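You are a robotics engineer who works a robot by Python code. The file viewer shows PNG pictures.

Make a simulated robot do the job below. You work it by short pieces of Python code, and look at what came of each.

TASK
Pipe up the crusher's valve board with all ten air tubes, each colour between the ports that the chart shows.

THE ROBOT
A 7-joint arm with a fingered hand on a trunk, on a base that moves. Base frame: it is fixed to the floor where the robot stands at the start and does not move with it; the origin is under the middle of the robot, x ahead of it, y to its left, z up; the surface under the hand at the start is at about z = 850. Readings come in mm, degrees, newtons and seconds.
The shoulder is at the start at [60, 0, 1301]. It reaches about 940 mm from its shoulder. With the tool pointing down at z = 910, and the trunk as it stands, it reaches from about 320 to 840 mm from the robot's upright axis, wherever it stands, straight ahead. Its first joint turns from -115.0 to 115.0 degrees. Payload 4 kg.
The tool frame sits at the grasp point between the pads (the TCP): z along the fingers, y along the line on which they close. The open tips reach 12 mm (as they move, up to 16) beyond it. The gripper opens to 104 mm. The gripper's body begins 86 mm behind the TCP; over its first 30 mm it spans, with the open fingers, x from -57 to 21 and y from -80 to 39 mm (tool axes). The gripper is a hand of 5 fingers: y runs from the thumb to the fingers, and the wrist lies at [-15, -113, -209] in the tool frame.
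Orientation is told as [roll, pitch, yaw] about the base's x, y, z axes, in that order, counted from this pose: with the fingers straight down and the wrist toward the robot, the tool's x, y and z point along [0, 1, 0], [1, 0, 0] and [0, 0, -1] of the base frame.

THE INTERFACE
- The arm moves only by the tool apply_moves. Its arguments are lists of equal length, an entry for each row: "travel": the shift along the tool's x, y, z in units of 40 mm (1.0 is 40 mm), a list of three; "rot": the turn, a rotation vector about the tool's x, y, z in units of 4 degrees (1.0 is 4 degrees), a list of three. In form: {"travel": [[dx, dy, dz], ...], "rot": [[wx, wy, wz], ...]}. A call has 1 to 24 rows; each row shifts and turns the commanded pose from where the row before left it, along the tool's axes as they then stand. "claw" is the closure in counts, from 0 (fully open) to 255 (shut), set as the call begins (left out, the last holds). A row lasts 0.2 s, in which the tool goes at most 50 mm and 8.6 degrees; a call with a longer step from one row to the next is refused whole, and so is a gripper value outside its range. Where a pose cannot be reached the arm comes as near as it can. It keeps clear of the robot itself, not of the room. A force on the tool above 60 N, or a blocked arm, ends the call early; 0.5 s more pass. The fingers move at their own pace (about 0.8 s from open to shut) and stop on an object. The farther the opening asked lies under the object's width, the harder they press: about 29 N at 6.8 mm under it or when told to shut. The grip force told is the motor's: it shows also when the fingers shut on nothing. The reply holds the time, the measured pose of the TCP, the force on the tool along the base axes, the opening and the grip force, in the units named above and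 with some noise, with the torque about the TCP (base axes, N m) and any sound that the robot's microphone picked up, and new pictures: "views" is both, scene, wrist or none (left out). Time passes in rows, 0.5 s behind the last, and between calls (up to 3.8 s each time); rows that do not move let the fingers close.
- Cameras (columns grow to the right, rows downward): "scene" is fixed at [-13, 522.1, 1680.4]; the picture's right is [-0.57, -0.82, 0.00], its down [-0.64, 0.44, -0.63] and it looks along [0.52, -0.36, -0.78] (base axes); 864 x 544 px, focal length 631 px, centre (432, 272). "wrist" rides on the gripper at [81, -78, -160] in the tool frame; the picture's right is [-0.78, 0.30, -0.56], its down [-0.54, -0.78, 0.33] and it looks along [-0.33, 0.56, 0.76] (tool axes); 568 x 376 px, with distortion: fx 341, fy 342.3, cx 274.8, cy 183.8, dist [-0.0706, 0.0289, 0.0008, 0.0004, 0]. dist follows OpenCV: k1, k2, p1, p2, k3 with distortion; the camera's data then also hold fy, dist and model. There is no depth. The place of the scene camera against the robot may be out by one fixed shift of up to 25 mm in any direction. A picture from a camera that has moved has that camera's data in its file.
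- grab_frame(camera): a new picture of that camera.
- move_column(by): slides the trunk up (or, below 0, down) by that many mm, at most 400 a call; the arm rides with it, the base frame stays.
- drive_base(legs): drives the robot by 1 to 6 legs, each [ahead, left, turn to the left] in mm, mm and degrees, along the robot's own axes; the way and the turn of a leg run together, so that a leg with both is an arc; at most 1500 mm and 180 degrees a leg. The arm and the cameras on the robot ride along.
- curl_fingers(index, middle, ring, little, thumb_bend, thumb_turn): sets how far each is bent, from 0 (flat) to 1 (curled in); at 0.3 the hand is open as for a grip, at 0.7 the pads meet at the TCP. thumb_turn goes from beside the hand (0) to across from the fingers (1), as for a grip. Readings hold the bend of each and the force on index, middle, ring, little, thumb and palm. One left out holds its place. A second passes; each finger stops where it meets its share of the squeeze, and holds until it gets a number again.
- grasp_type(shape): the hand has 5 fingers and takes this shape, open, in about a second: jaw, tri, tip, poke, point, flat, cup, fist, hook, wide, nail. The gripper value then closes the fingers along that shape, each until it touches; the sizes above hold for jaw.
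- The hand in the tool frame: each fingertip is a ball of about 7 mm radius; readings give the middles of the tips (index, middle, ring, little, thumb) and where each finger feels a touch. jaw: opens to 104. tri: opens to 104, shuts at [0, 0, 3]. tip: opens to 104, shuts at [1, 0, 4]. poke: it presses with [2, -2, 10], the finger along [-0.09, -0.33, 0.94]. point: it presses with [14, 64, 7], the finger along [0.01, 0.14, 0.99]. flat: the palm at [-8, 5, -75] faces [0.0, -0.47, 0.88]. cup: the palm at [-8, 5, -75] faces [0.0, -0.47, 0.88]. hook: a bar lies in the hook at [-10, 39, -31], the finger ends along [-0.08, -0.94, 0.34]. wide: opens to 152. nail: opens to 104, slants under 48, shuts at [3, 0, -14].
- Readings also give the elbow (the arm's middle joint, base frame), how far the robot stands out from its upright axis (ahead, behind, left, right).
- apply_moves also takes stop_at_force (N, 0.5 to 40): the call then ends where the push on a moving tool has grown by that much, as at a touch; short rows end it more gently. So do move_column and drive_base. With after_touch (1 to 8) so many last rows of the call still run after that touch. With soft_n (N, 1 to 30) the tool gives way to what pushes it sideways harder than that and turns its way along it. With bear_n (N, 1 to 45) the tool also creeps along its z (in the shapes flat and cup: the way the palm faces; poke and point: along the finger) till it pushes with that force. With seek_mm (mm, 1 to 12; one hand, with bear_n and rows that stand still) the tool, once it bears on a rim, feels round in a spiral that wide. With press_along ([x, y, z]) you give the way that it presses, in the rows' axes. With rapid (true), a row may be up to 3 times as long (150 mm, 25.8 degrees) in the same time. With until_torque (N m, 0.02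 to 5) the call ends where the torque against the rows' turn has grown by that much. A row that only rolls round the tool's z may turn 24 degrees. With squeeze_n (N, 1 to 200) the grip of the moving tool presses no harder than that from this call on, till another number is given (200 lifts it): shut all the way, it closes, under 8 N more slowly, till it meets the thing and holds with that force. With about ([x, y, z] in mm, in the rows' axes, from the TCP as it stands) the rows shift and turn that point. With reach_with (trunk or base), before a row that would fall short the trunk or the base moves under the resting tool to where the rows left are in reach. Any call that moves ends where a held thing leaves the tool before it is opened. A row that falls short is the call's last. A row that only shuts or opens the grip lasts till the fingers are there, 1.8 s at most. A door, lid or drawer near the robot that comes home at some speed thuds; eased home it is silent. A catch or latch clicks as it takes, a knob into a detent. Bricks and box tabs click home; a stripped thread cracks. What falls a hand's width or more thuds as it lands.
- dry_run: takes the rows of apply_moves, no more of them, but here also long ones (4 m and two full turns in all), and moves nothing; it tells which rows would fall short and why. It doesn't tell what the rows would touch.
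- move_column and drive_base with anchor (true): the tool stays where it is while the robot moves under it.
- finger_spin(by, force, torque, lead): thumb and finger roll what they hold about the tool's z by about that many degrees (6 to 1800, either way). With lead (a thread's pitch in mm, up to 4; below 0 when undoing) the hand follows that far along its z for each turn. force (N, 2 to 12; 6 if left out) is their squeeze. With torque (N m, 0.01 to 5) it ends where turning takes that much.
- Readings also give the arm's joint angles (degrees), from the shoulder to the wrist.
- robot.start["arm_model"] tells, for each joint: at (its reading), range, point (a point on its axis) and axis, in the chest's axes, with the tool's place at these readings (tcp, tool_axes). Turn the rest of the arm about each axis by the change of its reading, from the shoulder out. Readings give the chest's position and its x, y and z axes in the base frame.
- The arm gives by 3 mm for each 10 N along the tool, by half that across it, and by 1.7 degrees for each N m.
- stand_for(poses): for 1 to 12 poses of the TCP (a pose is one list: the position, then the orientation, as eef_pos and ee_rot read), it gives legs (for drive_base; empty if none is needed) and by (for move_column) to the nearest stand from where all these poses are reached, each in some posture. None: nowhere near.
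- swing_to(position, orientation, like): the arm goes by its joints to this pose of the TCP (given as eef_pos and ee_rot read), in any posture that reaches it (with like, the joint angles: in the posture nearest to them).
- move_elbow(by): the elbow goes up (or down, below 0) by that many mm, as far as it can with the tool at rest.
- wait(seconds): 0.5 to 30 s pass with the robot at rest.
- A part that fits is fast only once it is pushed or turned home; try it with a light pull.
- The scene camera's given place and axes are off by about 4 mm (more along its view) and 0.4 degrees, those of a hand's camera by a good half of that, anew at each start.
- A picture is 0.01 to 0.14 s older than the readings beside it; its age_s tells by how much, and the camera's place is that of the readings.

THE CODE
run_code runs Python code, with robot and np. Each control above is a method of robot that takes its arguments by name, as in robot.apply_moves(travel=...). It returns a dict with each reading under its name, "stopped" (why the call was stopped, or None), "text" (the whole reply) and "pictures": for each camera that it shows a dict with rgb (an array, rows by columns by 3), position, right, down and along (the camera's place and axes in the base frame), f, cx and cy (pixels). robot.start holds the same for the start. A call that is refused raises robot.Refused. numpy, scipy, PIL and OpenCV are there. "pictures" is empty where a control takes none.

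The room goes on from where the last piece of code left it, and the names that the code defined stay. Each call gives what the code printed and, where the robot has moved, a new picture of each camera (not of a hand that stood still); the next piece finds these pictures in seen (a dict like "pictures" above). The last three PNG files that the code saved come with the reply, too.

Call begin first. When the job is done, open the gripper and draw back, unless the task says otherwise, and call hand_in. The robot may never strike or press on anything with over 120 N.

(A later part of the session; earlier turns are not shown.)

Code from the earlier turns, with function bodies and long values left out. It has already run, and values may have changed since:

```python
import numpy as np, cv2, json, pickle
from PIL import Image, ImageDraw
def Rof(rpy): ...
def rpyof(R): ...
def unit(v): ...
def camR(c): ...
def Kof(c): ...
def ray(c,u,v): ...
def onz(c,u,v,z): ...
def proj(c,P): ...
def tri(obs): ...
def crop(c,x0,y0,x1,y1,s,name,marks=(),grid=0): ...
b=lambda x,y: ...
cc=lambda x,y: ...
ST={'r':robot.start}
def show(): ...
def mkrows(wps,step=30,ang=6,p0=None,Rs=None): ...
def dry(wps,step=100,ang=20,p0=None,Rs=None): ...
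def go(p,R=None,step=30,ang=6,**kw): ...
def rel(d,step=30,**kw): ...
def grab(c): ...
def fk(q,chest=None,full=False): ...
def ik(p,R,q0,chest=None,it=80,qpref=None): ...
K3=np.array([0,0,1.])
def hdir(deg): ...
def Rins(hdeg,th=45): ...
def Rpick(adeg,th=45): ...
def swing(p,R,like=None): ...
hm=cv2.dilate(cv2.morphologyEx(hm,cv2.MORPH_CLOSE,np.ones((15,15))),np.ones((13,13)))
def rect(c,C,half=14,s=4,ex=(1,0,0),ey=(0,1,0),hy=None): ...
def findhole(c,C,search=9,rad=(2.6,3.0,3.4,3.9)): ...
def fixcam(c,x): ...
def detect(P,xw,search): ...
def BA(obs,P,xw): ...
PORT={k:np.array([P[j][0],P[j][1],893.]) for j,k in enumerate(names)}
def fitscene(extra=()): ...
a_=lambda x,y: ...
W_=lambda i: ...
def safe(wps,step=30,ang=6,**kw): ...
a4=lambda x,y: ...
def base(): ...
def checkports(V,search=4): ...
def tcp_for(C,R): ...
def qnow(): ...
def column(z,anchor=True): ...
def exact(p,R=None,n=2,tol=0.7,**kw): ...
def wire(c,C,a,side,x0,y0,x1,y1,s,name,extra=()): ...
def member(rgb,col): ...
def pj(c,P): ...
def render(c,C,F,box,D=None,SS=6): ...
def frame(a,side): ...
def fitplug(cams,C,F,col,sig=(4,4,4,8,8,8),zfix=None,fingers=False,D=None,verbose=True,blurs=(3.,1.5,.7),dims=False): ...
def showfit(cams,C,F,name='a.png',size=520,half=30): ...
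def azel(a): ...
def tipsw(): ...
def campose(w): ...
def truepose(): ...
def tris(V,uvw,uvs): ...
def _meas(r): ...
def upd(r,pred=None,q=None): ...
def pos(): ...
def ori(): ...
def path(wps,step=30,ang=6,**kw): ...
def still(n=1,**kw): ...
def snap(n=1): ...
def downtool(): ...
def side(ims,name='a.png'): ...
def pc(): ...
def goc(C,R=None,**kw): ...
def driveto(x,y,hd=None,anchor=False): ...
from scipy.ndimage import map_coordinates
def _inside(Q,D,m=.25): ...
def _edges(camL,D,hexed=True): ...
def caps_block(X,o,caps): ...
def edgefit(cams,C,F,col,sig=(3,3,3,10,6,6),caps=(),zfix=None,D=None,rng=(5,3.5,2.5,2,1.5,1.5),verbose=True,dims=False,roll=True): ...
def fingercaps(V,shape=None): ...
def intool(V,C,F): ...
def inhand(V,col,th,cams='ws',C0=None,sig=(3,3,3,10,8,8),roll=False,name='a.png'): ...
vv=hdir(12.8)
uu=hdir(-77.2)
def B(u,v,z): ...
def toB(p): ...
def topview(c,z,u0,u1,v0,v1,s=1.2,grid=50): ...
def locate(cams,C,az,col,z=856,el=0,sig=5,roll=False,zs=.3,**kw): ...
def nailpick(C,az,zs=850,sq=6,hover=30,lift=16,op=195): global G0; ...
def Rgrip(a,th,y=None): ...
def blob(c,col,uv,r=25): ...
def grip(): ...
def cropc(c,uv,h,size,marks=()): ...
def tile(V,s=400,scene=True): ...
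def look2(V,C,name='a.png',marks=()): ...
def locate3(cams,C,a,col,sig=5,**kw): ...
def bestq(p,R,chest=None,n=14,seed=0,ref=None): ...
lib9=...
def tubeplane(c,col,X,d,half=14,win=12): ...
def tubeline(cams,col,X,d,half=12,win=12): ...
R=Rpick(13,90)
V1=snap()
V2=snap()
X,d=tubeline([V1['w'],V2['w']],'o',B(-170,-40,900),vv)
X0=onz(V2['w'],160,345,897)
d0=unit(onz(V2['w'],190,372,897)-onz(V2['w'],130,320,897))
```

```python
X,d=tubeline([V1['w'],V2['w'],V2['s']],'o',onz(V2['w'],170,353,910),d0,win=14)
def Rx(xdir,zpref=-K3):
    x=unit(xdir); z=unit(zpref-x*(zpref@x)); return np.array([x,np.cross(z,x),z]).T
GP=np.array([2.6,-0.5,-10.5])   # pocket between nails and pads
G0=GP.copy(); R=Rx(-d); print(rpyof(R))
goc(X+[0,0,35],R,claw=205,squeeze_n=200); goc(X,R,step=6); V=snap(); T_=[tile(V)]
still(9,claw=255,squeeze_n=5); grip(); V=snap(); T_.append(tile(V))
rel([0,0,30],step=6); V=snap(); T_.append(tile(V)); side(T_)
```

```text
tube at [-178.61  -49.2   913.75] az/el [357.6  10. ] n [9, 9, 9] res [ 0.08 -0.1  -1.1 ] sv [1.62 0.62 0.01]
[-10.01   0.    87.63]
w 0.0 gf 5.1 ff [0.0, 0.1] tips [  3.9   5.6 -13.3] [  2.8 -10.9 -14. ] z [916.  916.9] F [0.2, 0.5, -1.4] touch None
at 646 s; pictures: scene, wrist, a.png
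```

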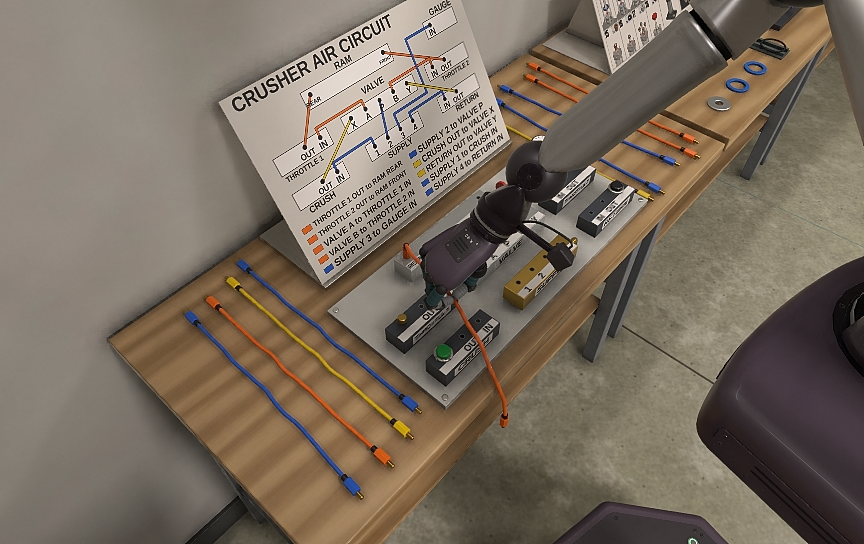

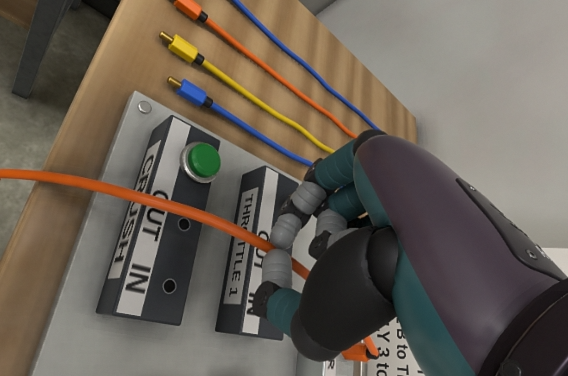

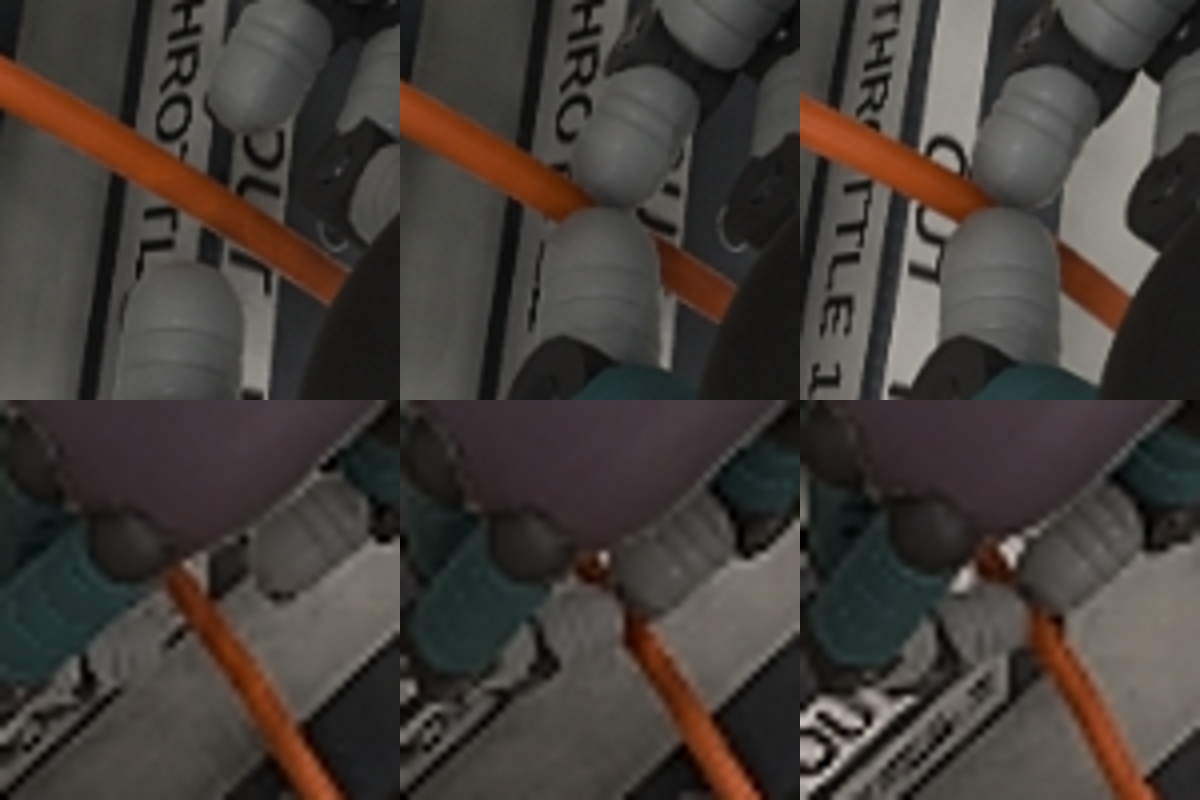

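```python
JB=PORT['RAM_R']+[0,0,29]
print(np.linalg.norm(pc()-JB))
still(3,claw=255,squeeze_n=2); grip()
dirn=unit(B(-190,-200,1010)-JB); R=Rx(dirn)
for L in (150,165,185,215):
    r=goc(JB+dirn*L,R,step=5,stop_at_force=4); r=still(3); print(L,r['mean force'],np.linalg.norm(pc()-JB))
    if np.linalg.norm(r['mean force'])>3: break
V=snap(); side([tile(V)])
```

```text
144.50524206407772
w 0.0 gf 2.1 ff [0.0, 0.0] tips [  3.9   5.6 -13.3] [  2.8 -10.9 -14. ] z [945.8 946.7] F [0.2, 0.4, -0.8] touch None
150 [0.19, 0.41, 0.21] 148.95192427145855
165 [0.05, 0.33, 0.07] 165.1914499174504
185 [0.15, 0.09, 0.04] 185.53226251292293
215 [0.16, -0.36, -0.04] 215.02314371687092
at 657 s; pictures: scene, wrist, a.png
```

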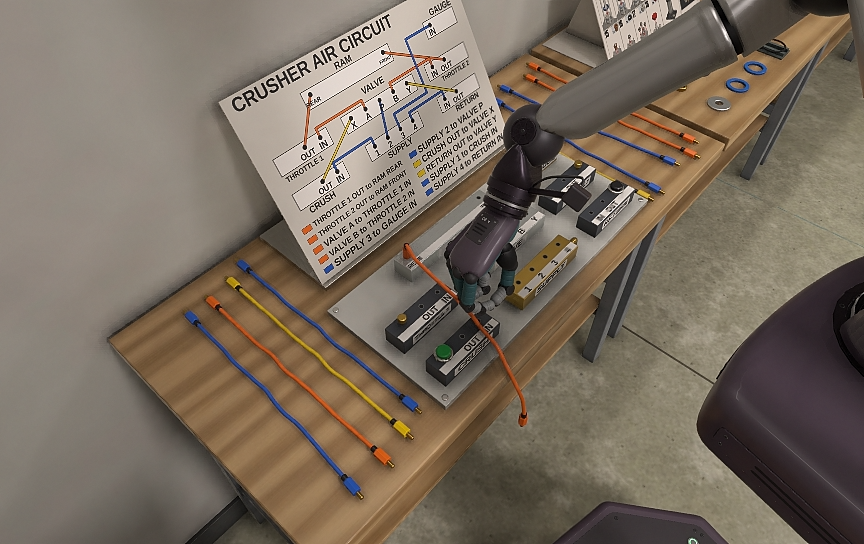

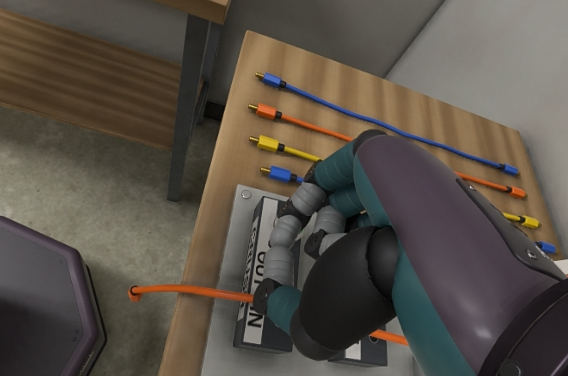

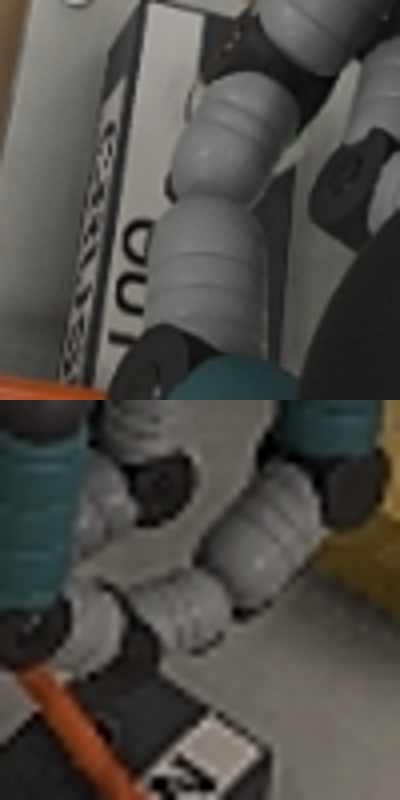

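```python
still(4,claw=205,squeeze_n=200); R=Rpick(13,90)
goc(B(-125,-30,960),R); V1=snap()
goc(B(-215,-30,960),R); V2=snap()
def findtube(cams,col,X,d,span=25):
    best=None
    n1=unit(np.cross(d,K3)); n2=np.cross(d,n1); ms=[cv2.GaussianBlur(member(c['rgb'],col),(0,0),1) for c in cams]
    A,Bq=np.meshgrid(np.arange(-span,span+1,1.5),np.arange(-span,span+1,1.5)); P=X+A.reshape(-1,1)*n1+Bq.reshape(-1,1)*n2
    s=np.ones(len(P))
    for c,m in zip(cams,ms):
        uv=pj(c,P); s*=map_coordinates(m,[uv[:,1],uv[:,0]],order=1)+.05
    s*=np.exp(-.5*(A**2+Bq**2).ravel()/(1.5*span)**2)
    return P[s.argmax()]
Xg=findtube([V1['w'],V2['w'],V2['s']],'o',B(-155,-45,910),vv)
X,d=tubeline([V1['w'],V2['w'],V2['s']],'o',Xg,vv)
side([cropc(c,proj(c,X),h,400,marks=[proj(c,X+d*s) for s in (-15,0,15)]) for c,h in ((V1['w'],100),(V2['w'],100),(V2['s'],50))],'b.png')
R=Rx(-d)
goc(X+[0,0,35],R); goc(X-[0,0,1],R,step=6)
still(9,claw=255,squeeze_n=6); grip()
rel([0,0,25],step=6); V=snap(); T_=[tile(V)]
dirn=unit(B(-170,-200,1000)-JB); R=Rx(dirn)
for L in (150,165,185,215):
    r=goc(JB+dirn*L,R,step=5,stop_at_force=4); r=still(3); print(L,r['mean force'],np.linalg.norm(pc()-JB))
    if L in(150,215): T_.append(tile(snap()))
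    if np.linalg.norm(r['mean force'])>3: break
side(T_)
```

```text
tube at [-155.44  -45.29  914.  ] az/el [4.9 8.2] n [9, 9, 9] res [-0.06  0.07 -0.66] sv [1.6  0.66 0.  ]
w 0.2 gf 5.8 ff [0.1, 0.0] tips [  4.    5.6 -12.5] [  3.1 -10.3 -15.3] z [914.7 917.6] F [0.0, -0.2, -0.4] touch None
STOPPED: stopped in row 5: the force on the tool changed by as much as was asked; the commanded pose now lies on the ro
150 [2.84, -0.15, -1.12] 138.51075372823536
at 673 s; pictures: scene, wrist, b.png, a.png
```

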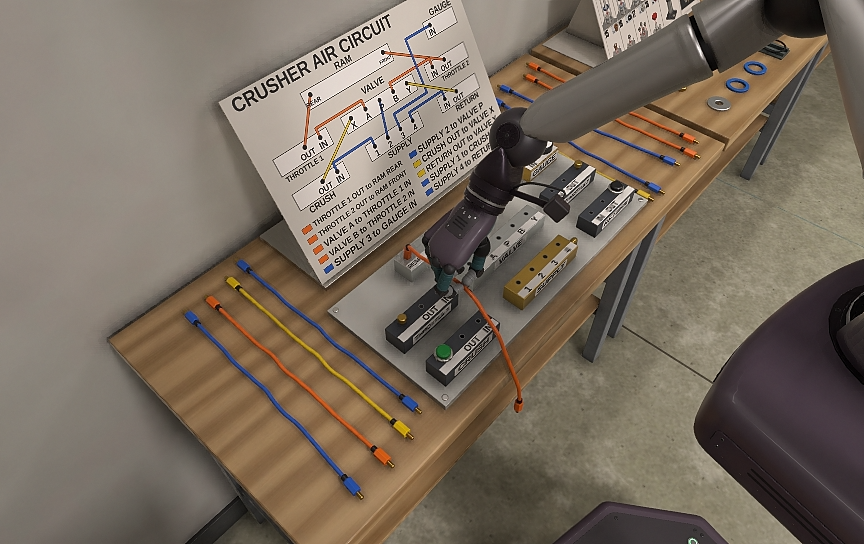

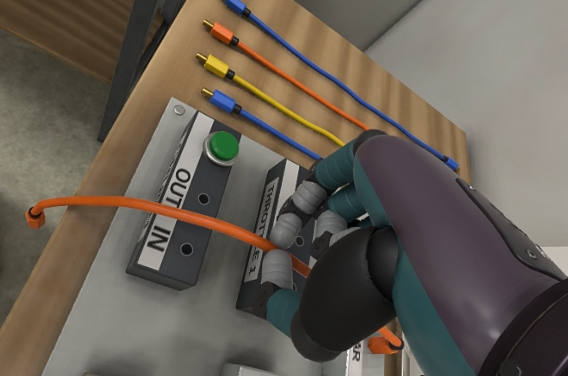

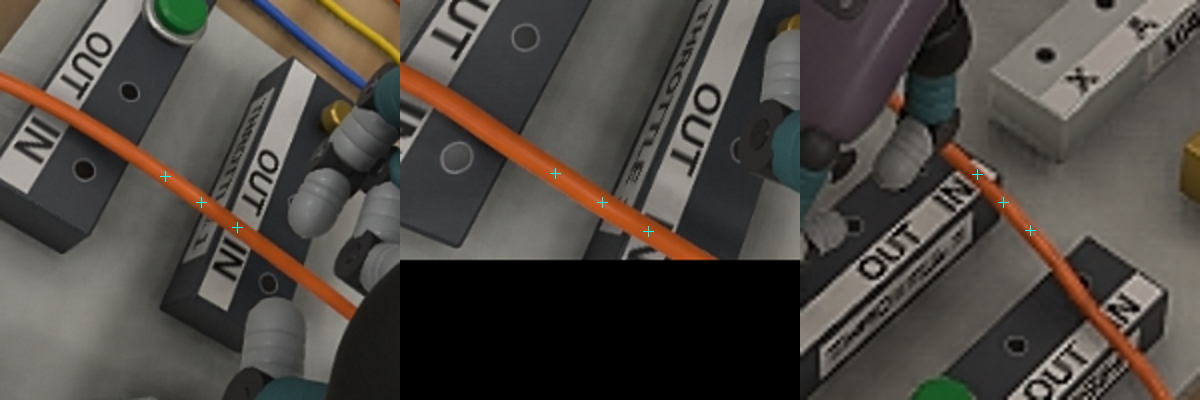

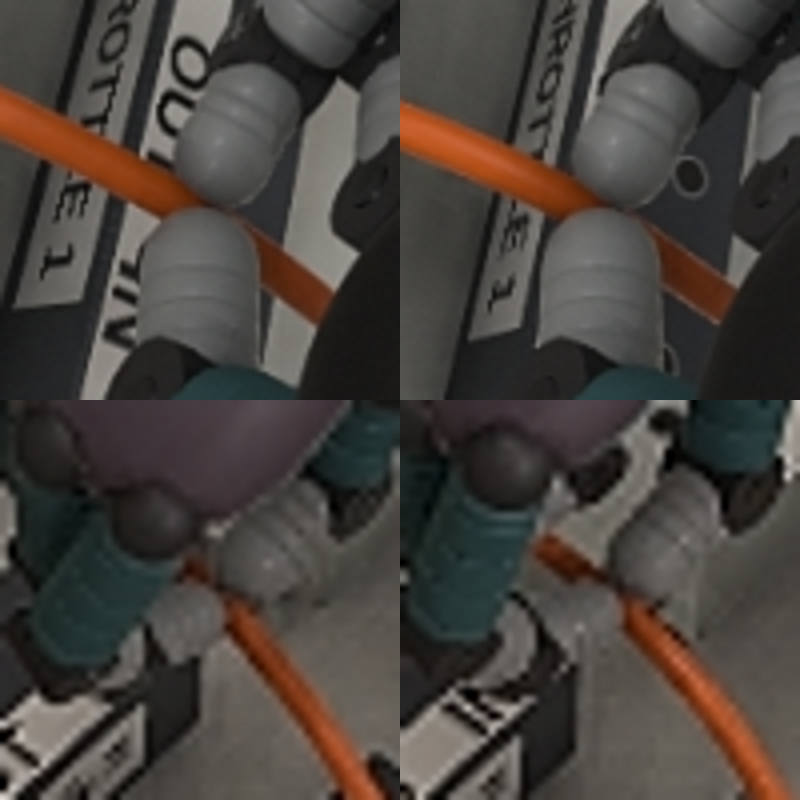

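```python
def sph(az,el): return hdir(az)*np.cos(np.radians(el))+K3*np.sin(np.radians(el))
def Rxa(az,el): return Rx(sph(az,el),-K3)
L=128
wps=[(JB+sph(az,el)*L,Rxa(az,e2)) for az,el,e2 in ((186,25,20),(180,55,35),(150,60,40),(115,55,35))]
safe([(tcp_for(c,R),R) for c,R in wps],step=8,ang=4); still(3); V=snap(); Image.fromarray(V['s']['rgb']).save('a.png'); show()
wps=[(JB+sph(az,el)*L,Rxa(az,e2)) for az,el,e2 in ((112,25,10),(112,-5,-10))]
safe([(tcp_for(c,R),R) for c,R in wps],step=8,ang=4); still(3); V=snap(); show()
```

```text
t 681.4 p [533.0, 229.4, 1016.1] rpy [35.2, -0.3, 24.9] F [0.6, -0.3, -0.2] T [-0.01, 0.01, 0.0] w 0.2 gf 6.3 ff [0.1, 0.1, 0.0, 0.1, 0.0, 0.1] q [27.0, 78.1, 50.3, 84.7, -1.5, 11.9, -29.2]
t 687.6 p [517.8, 273.0, 901.4] rpy [-10.2, 0.2, 22.2] F [-0.5, -0.1, 0.4] T [0.01, 0.0, -0.02] w 0.2 gf 5.7 ff [0.0, 0.1, 0.1, 0.0, 0.0, 0.0] q [-39.7, 72.9, -14.1, 83.1, 30.7, -10.2, -17.2]
at 688 s; pictures: scene, wrist, a.png
```

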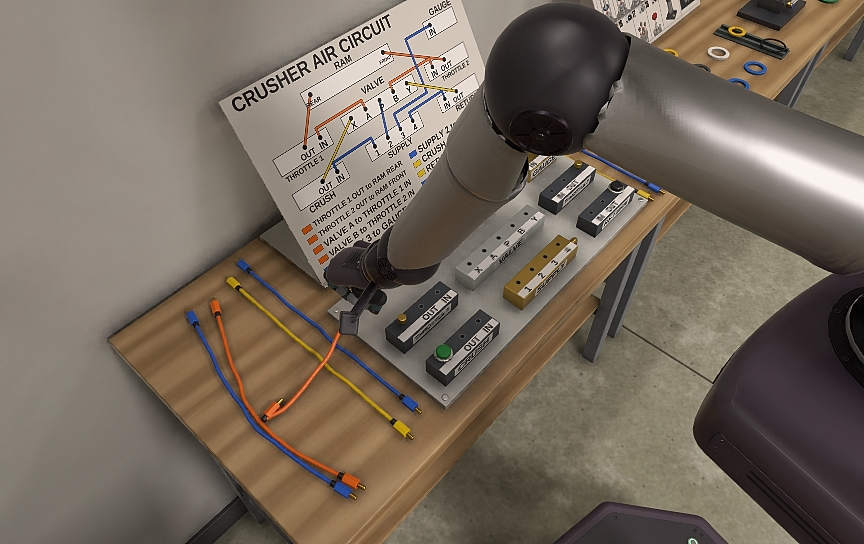

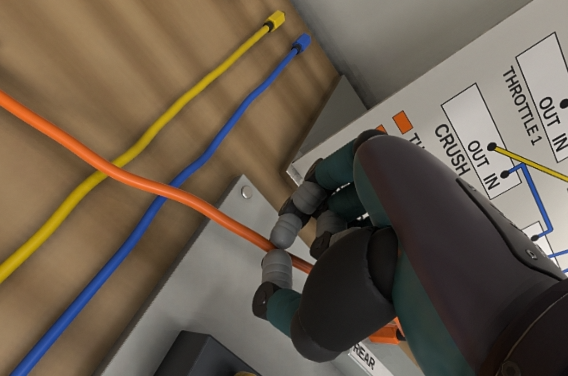

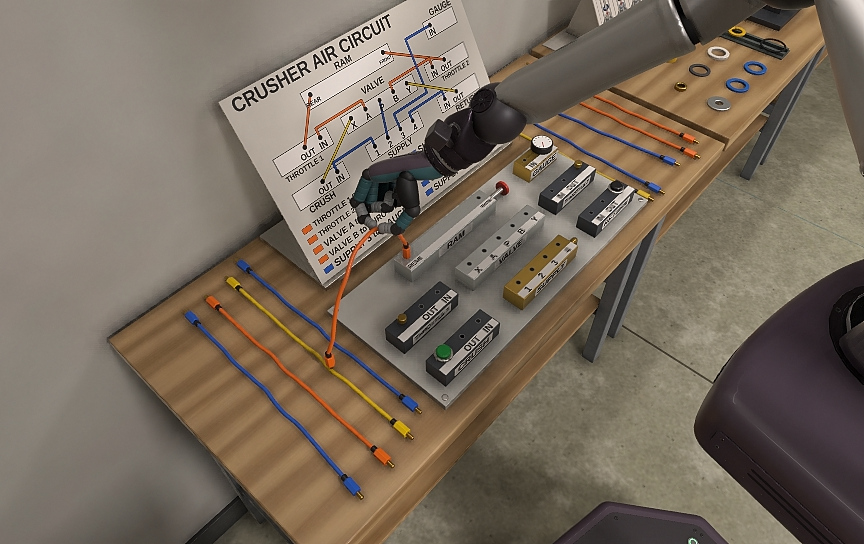

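```python
goc(pc()-[0,0,15],step=6); still(5,claw=205,squeeze_n=200); rel([0,0,45],step=12)
R=Rpick(283,90); goc(B(-390,25,910),R); V=snap(); show()
side([topview(V['w'],854,-500,-330,-50,110,4,20),topview(V['s'],854,-500,-330,-50,110,4,20)])
```

```text
t 693.8 p [448.6, 393.7, 899.6] rpy [0.2, -0.2, 13.1] F [-1.1, -0.5, -0.9] T [0.03, -0.01, -0.01] w 20.8 gf 0.1 ff [0.1, 0.1, 0.1, 0.0, 0.0, 0.1] q [-60.5, 76.5, -24.3, 80.1, 51.6, -3.7, -4.2]
at 694 s; pictures: scene, wrist, a.png
```

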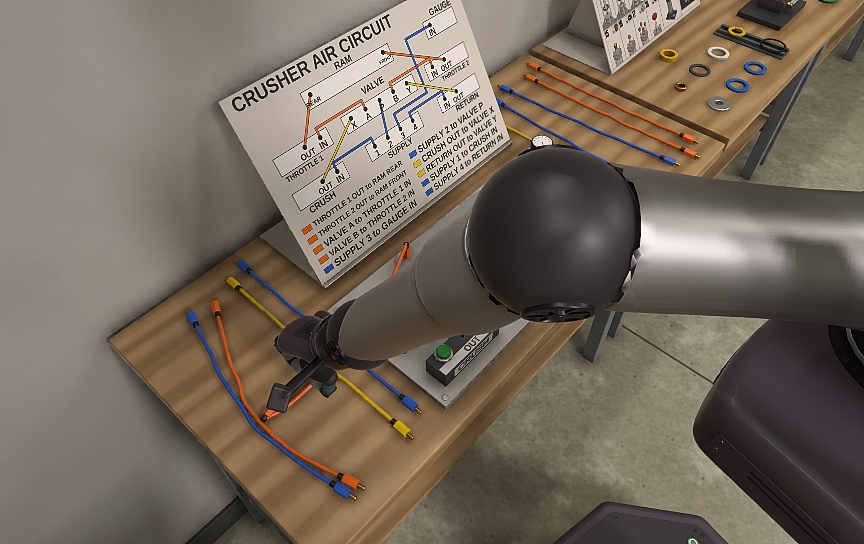

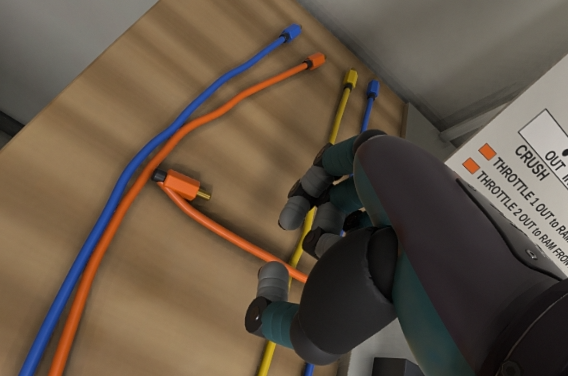

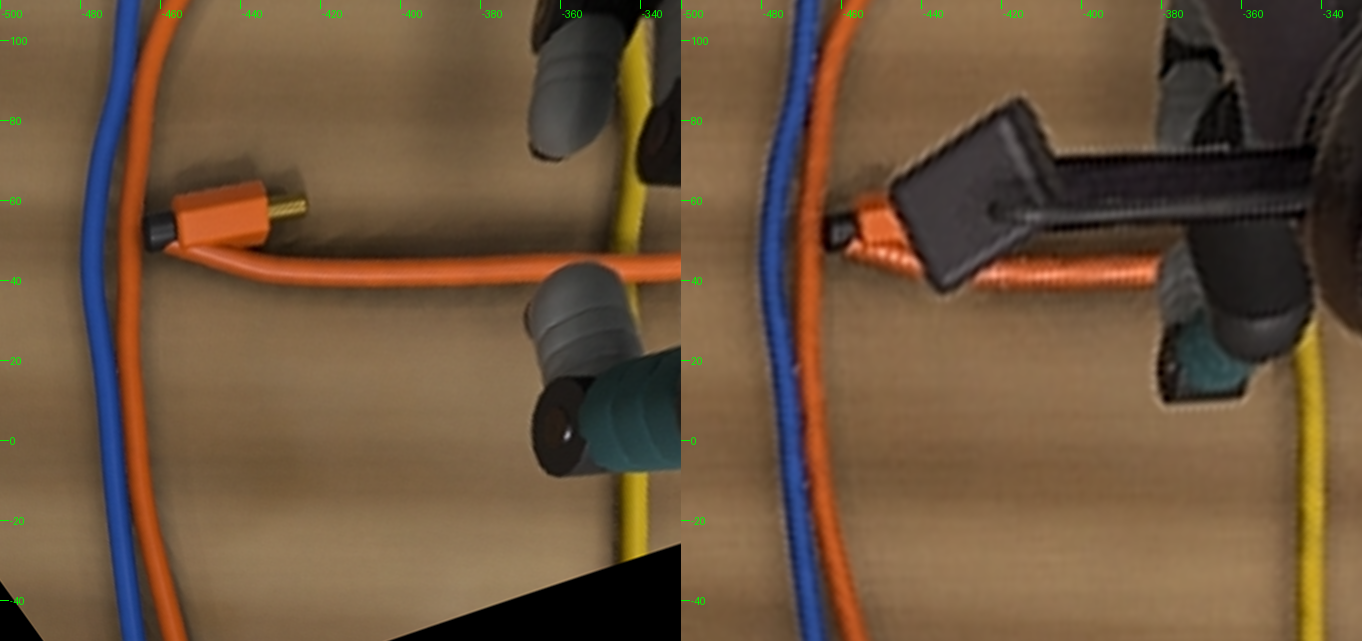

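```python
X,d=tubeline([V['w'],V['s']],'o',B(-405,42,853),-uu,half=10)
r=nailpick(B(-407,42,853),283,op=208,sq=6,lift=10,hover=20)
rel(uu*25+[0,0,70],step=8); still(8); V=snap()
```

```text
tube at [-408.81   36.66  865.79] az/el [ 97.7 -11.3] n [9, 9] res [ 0.01 -0.14] sv [1.41 0.05]
w 19.9 gf 0.0 ff [2.5, 0.0] tips [  3.   16.4 -13.9] [  1.2 -18.1 -15.3] z [857.7 859.1] F [0.6, 0.2, 1.6] touch [[6.8, 13.2, -7.5]]
w 0.0 gf 5.6 ff [2.1, 0.6] tips [  4.    5.9 -12.7] [  2.7 -10.6 -13.7] z [857.2 858.2] F [0.3, 0.2, 3.0] touch [[6.8, 10.4, -6.5], [-0.7, -5.4, -6.5]]
w 0.0 gf 6.2 ff [0.0, 0.1] tips [  4.    5.9 -12.7] [  2.7 -10.6 -13.7] z [865. 866.] F [0.8, -0.1, -0.3] touch None
at 708 s; pictures: scene, wrist
```

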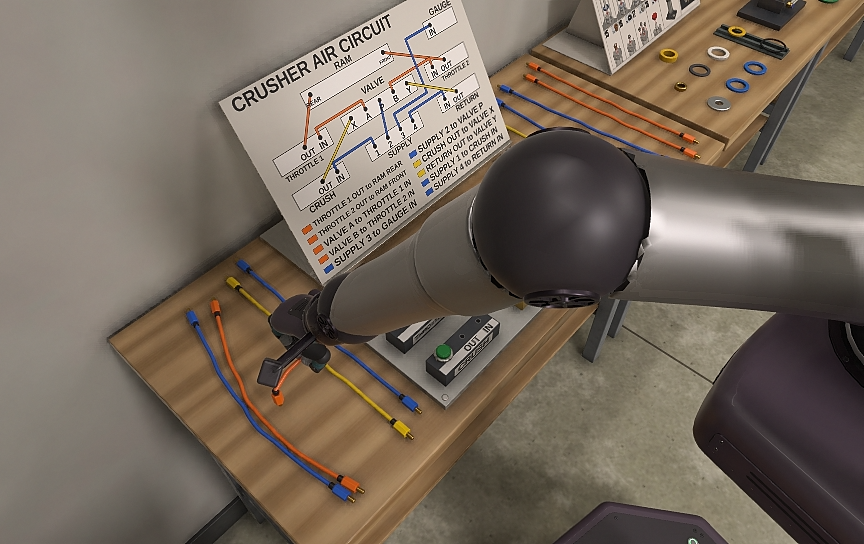

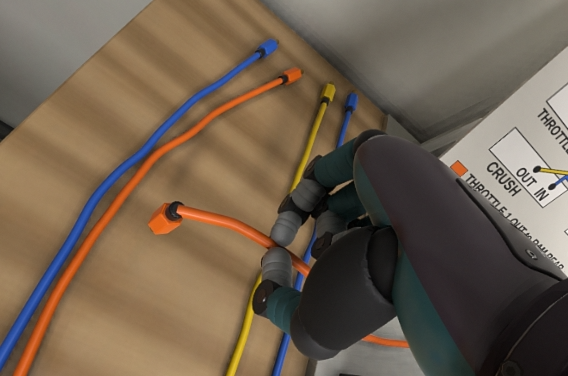

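```python
C0,e=tri([(V['w'],163,221),(V['s'],278,399)]); print(toB(C0),e)
Cf,Ff=locate3([V['w'],V['s']],C0,-K3,'o'); showfit([V['w'],V['s']],Cf,Ff,'b.png',size=400)
G0=GP.copy(); goc(pc()+[0,0,25],Rxa(103,-25),step=8,ang=3); still(10); V=snap()
```

```text
[-437.71   34.44  900.02] [array([-0., -0.]), array([ 0., -0.])]
edgefit score 123 sd [1.19 0.37 0.5  1.43 0.7  0.52] 
plug [448.47 445.92 899.8 ] B [-437.26   36.56  899.8 ] az/el [154.7 -86. ]
at 713 s; pictures: scene, wrist, b.png
```

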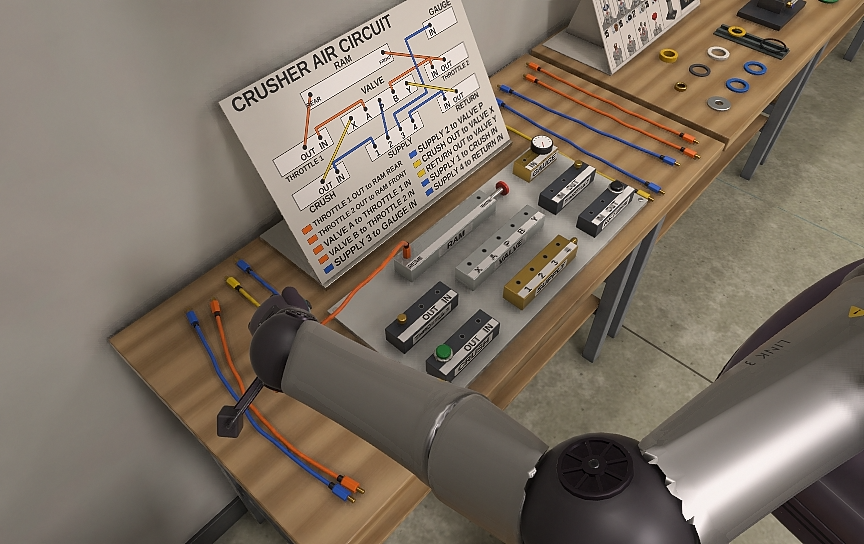

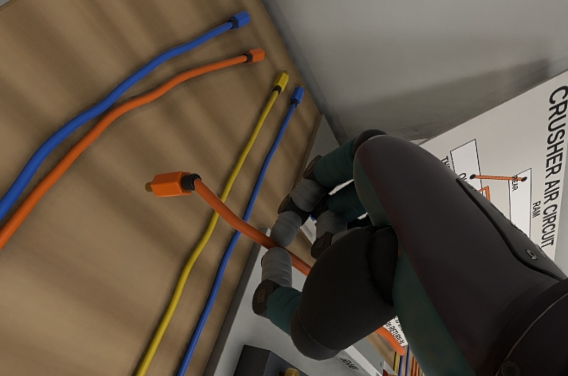

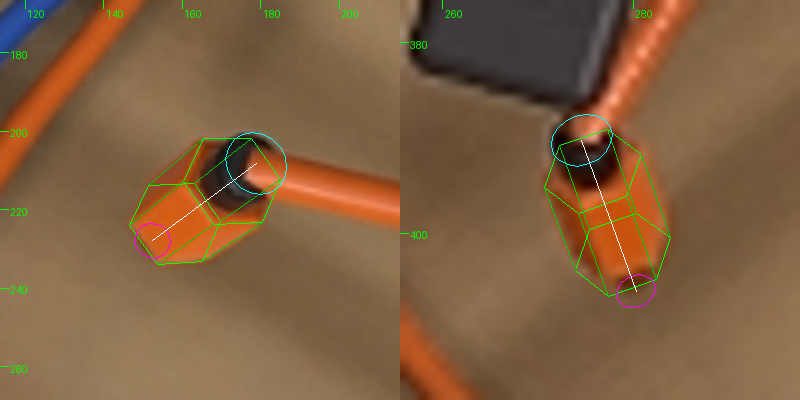

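```python
R=Rpick(283,90); c=toB(pc()); print(c,ST['r']['elbow'])
safe([(tcp_for(B(u,c[1],z),R),R) for u,z in ((-385,925),(-384,905),(-374,895),(-355,880),(-345,868))],step=6,ang=4)
still(5,claw=205,squeeze_n=200); rel([0,0,40],step=12)
swing(tcp_for(B(-370,25,960),R),R,[-25,80,15,85,30,-30,-25])
goc(B(-365,25,905),R); V=snap(); show()
side([topview(V['w'],854,-470,-320,-20,100,4,20),topview(V['s'],854,-470,-320,-20,100,4,20)])
```

```text
[-381.69   41.16  956.71] [29.4, 352.3, 1292.5]
t 724.4 p [453.3, 369.9, 893.3] rpy [-0.2, 0.1, 13.2] F [0.4, 0.5, -0.4] T [0.0, 0.02, 0.0] w 21.4 gf 0.2 ff [0.1, 0.0, 0.0, 0.1, 0.0, 0.0] q [-25.6, 76.5, 21.9, 82.1, 59.8, -32.6, -54.3]
at 724 s; pictures: scene, wrist, a.png
```

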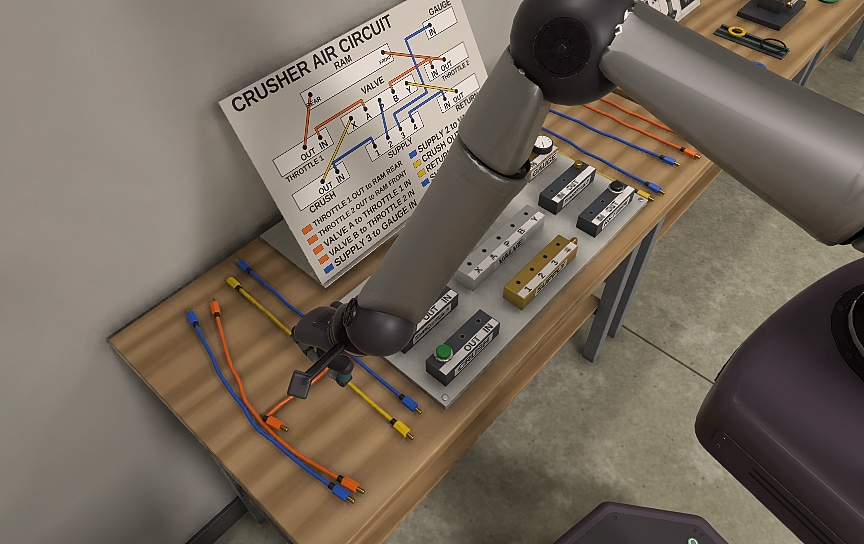

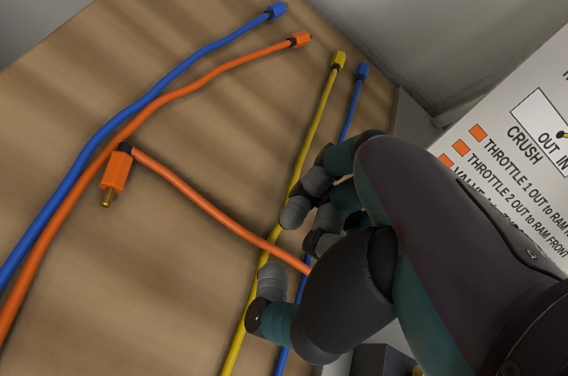

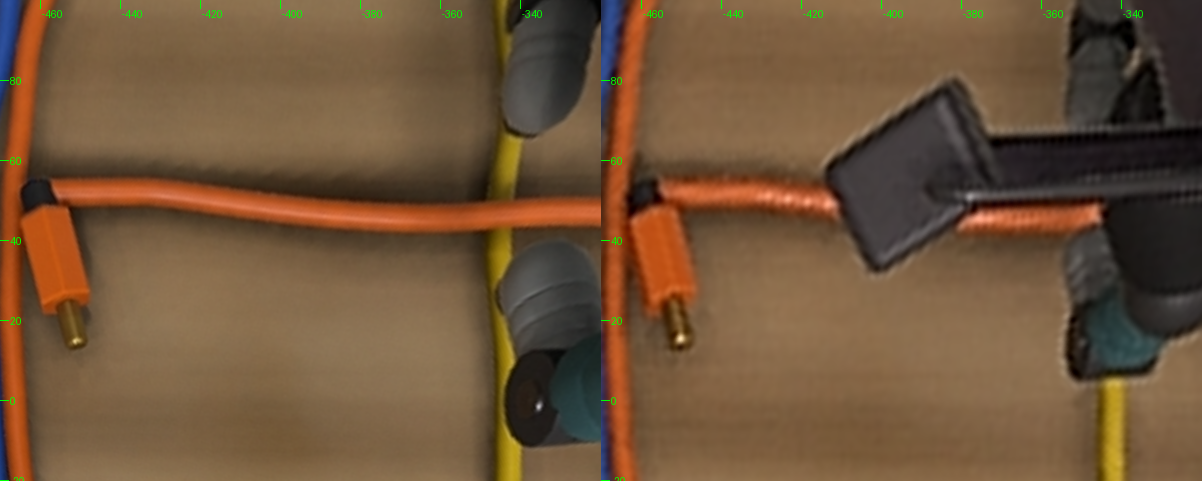

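```python
r=nailpick(B(-440.5,52,853),283,op=208,sq=7,lift=10,hover=20)
G0=GP.copy()
rel(uu*25+[0,0,80],step=8); still(8); V=snap()
side([cropc(V['w'],(250,250),60,500),cropc(V['s'],proj(V['s'],pc()),40,500)])
```

```text
STOPPED: stopped in row 7: the force on the tool changed by as much as was asked; the commanded pose now lies on the ro
w 19.6 gf 0.1 ff [2.3, 0.5] tips [  3.3  16.6 -14.1] [  3.7 -18.9 -15.4] z [856.9 858. ] F [-0.4, -0.3, 2.4] touch [[6.2, 14.3, -6.3], [3.3, -18.6, -7.5]]
w 0.0 gf 7.4 ff [2.2, 1.1] tips [  4.1   6.3 -12.8] [  2.6  -9.7 -13.6] z [856.4 857.2] F [-0.6, -1.7, 3.3] touch [[7.6, 9.1, -5.6], [-0.4, -6.9, -7.1]]
w 0.0 gf 7.3 ff [0.0, 0.0] tips [  4.1   6.3 -12.8] [  2.6  -9.7 -13.6] z [865.2 866. ] F [0.1, 0.0, 0.6] touch None
at 739 s; pictures: scene, wrist, a.png
```

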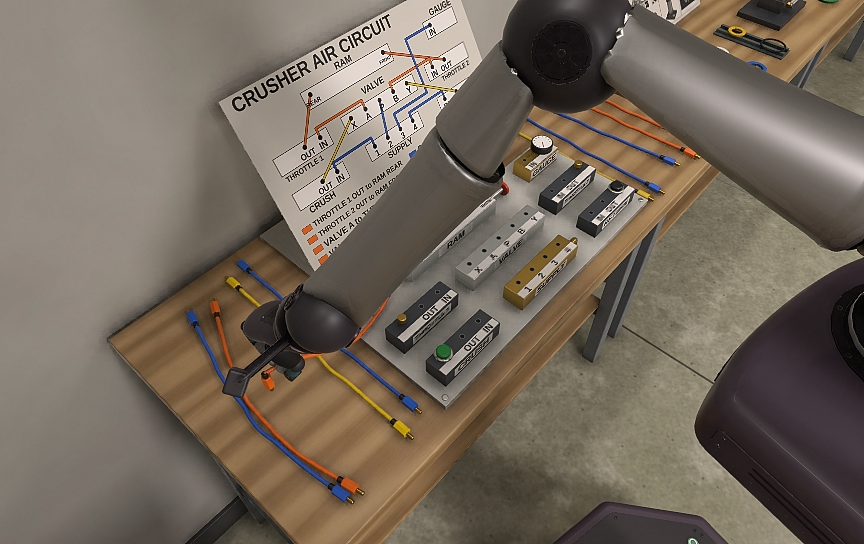

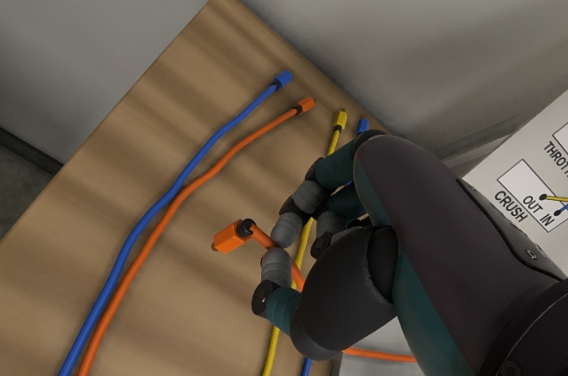

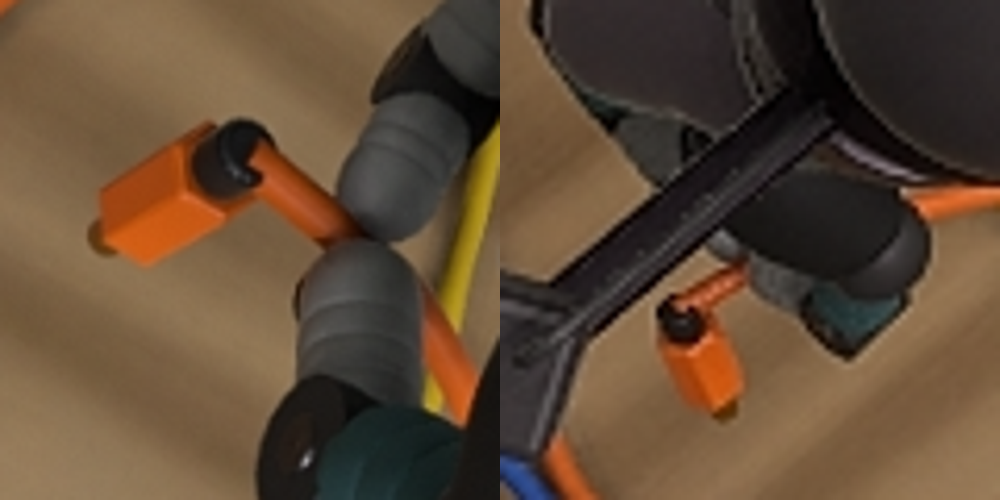

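```python
def carry(pts,step=10,ang=4,el=0):
    wps=[]
    for p in pts:
        R=Rxa(p[3],p[4] if len(p)>4 else el); wps.append((tcp_for(B(*p[:3]),R),R))
    return safe(wps,step=step,ang=ang)
carry([(-425,10,965,140),(-380,-30,970,175)]); V=snap(); Image.fromarray(V['s']['rgb']).save('b.png')
carry([(-300,-25,972,200),(-205,18,972,222)]); still(8); V=snap(); show()
side([cropc(V['w'],(250,250),60,500),cropc(V['s'],proj(V['s'],pc()),40,500)])
```

```text
t 755.9 p [483.3, 216.6, 960.5] rpy [-0.1, 0.0, 131.7] F [-0.3, -0.2, -0.9] T [-0.01, -0.04, 0.04] w 0.0 gf 6.4 ff [0.0, 0.0, 0.0, 0.1, 0.0, 0.0] q [-1.0, 78.3, 23.5, 57.0, 9.0, 66.3, -126.0]
at 756 s; pictures: scene, wrist, b.png, a.png
```

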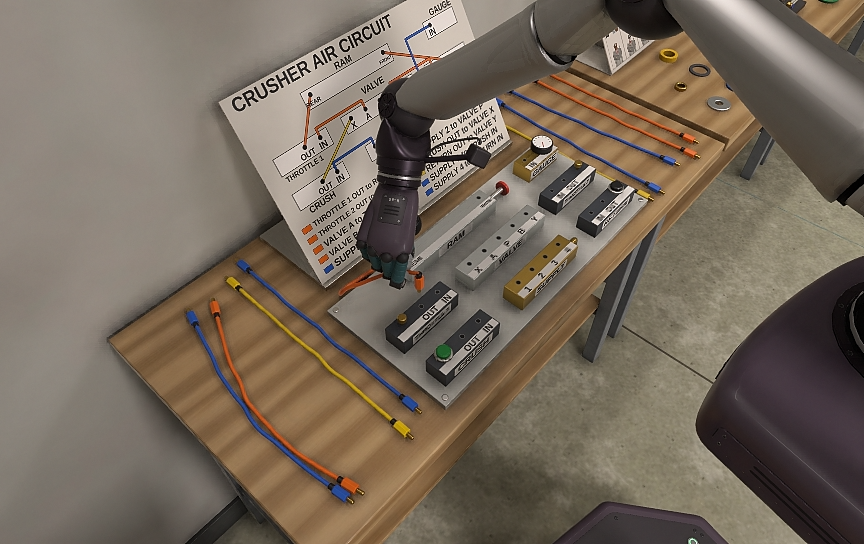

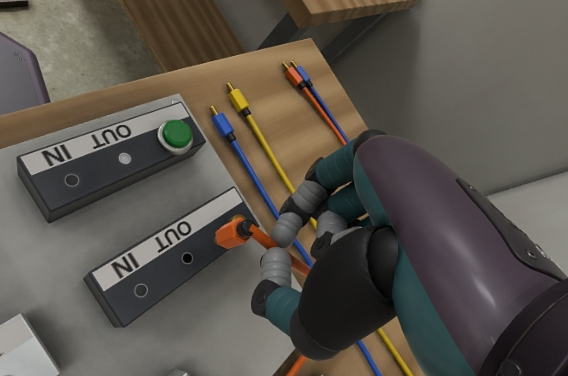

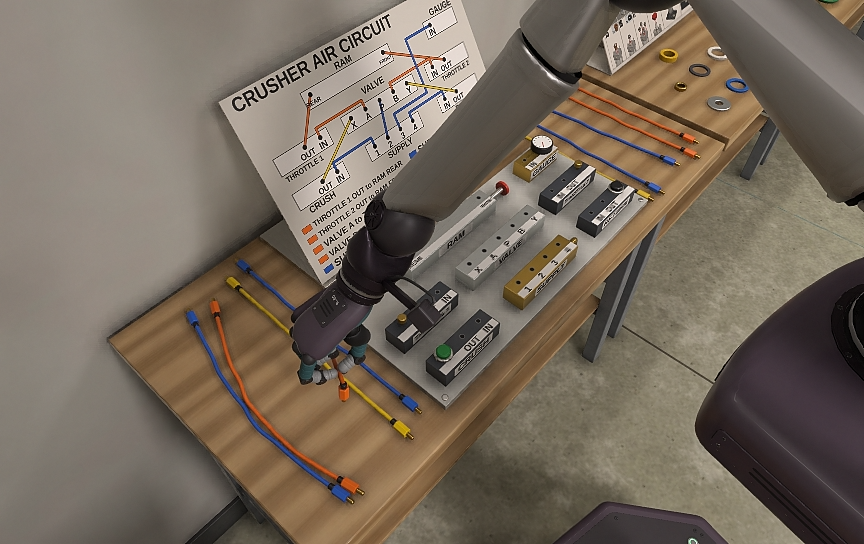

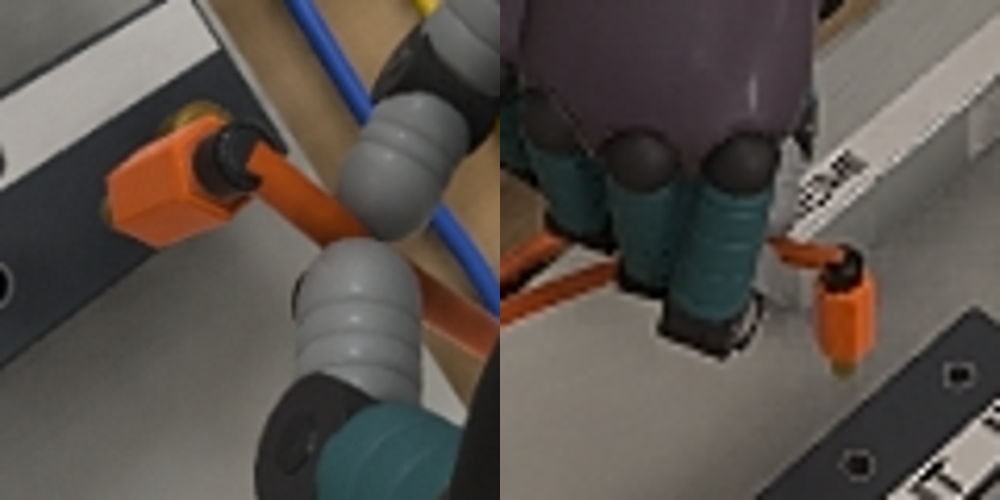

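```python
lib10 = r'''
FILLED=set(globals().get('FILLED',()))
def anchor(c,key,skip=(),maxd=70):
    offs=[];ws=[]
    for k,C in PORT.items():
        if k in FILLED or k in skip: continue
        dd=np.linalg.norm(C-PORT[key])
        if dd>maxd or unit(C-c['position'])@c['along']<.65: continue
        u,v=proj(c,C); H,W=c['rgb'].shape[:2]
        if not(10<u<W-10 and 10<v<H-10) or hm[int(v),int(u)]: continue
        s_,Q,r_=findhole(c,C,3,rad=(3.0,3.4))
        if s_>.2 and np.linalg.norm(Q-C)<2.9: offs.append(Q-C); ws.append(1/(1+(dd/25)**2))
    if not offs: return c,None
    o=np.average(offs,0,ws); d=dict(c); d['position']=c['position']-o
    return d,o
def seeplug(col,key=None,cams='ws',show_=None,first=False):
    V=snap(); J=V['p']+V['R']@ST['Jt']; cs=[V[k] for k in cams]
    if key is not None:
        V['w'],o=anchor(V['w'],key); cs=[V[k] for k in cams]; print('anchor',o)
    a=ST.get('a',-K3); F=frame(a,V['R'][:,1]); C=J+a*18.5
    if first or 'F' not in ST:
        C,F=fitplug(cs,C,F,col,sig=(4,4,4,6,6,1),verbose=False,blurs=(5.,3.,1.5))
    else: F=frame(a,ST['F'][:,1])
    C,F=edgefit(cs,C,F,col,sig=(1.5,1.5,1.5,15,5,5),rng=(4,3,2,1.5,1.5),verbose=False,caps=fingercaps(V)[:2])
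    tip=C+F[:,0]*21.8; J=C-F[:,0]*18.5; ST['Jt']=V['R'].T@(J-V['p']); ST['a']=F[:,0]; ST['F']=F; ST['V']=V
    print('score %.0f'%ST['score'],'Jt',ST['Jt'],'az/el',azel(F[:,0]),*(['tip-port(uvz)',toB(tip)-toB(PORT[key]),'joint',toB(J)-toB(PORT[key])] if key else ['tip',toB(tip)]))
    if show_: showfit([V['w'],V['s']],C,F,show_,size=420,half=34)
    return C,F,tip,J
'''
open('lib10.py','w').write(lib10); exec(lib10)
FILLED={'RAM_R'}
R=Rxa(222,-15); goc(pc()-[0,0,15],R,step=5,ang=3); still(10)
ST['Jt']=np.array([21,6,-10.]); ST['a']=-K3
C,F,tip,J=seeplug('o','T1O',show_='a.png',first=True)
```

```text
anchor [-0.07 -1.02  0.  ]
score 126 Jt [ 22.66   0.24 -15.2 ] az/el [255.4 -87. ] tip-port(uvz) [-3.04 -1.64 22.61] joint [-4.89 -0.68 62.86]
at 763 s; pictures: scene, wrist, a.png
```

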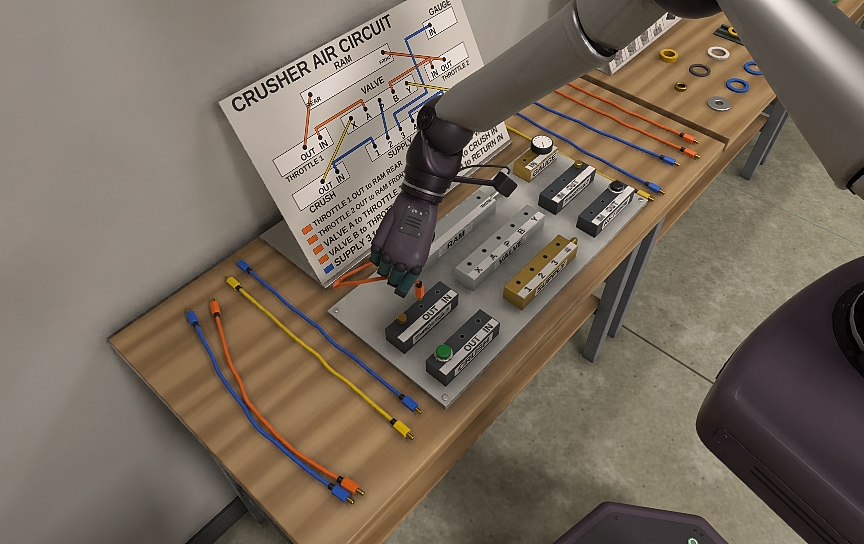

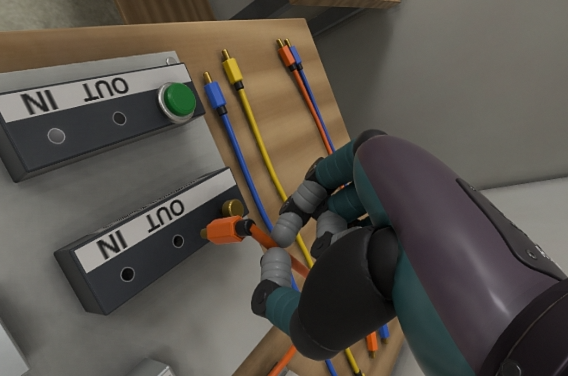

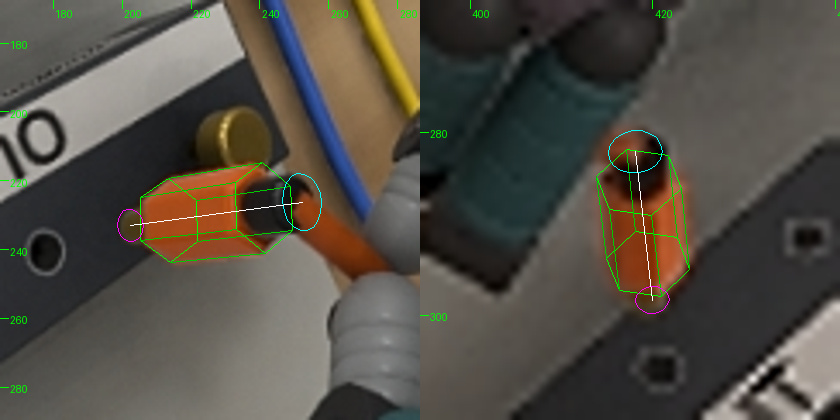

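```python
key='T1O'
rel(PORT[key]+[0,0,6]-(tip+J-[0,0,40.3])/2,step=4); still(8)
ST['a']=-K3
C,F,tip,J=seeplug('o',key,show_='a.png')
```

```text
anchor [ 0.02 -0.57  0.  ]
score 129 Jt [ 23.64  -0.29 -14.91] az/el [247.8 -89.2] tip-port(uvz) [0.17 0.12 4.96] joint [-0.31  0.46 45.26]
at 767 s; pictures: scene, wrist, a.png
```

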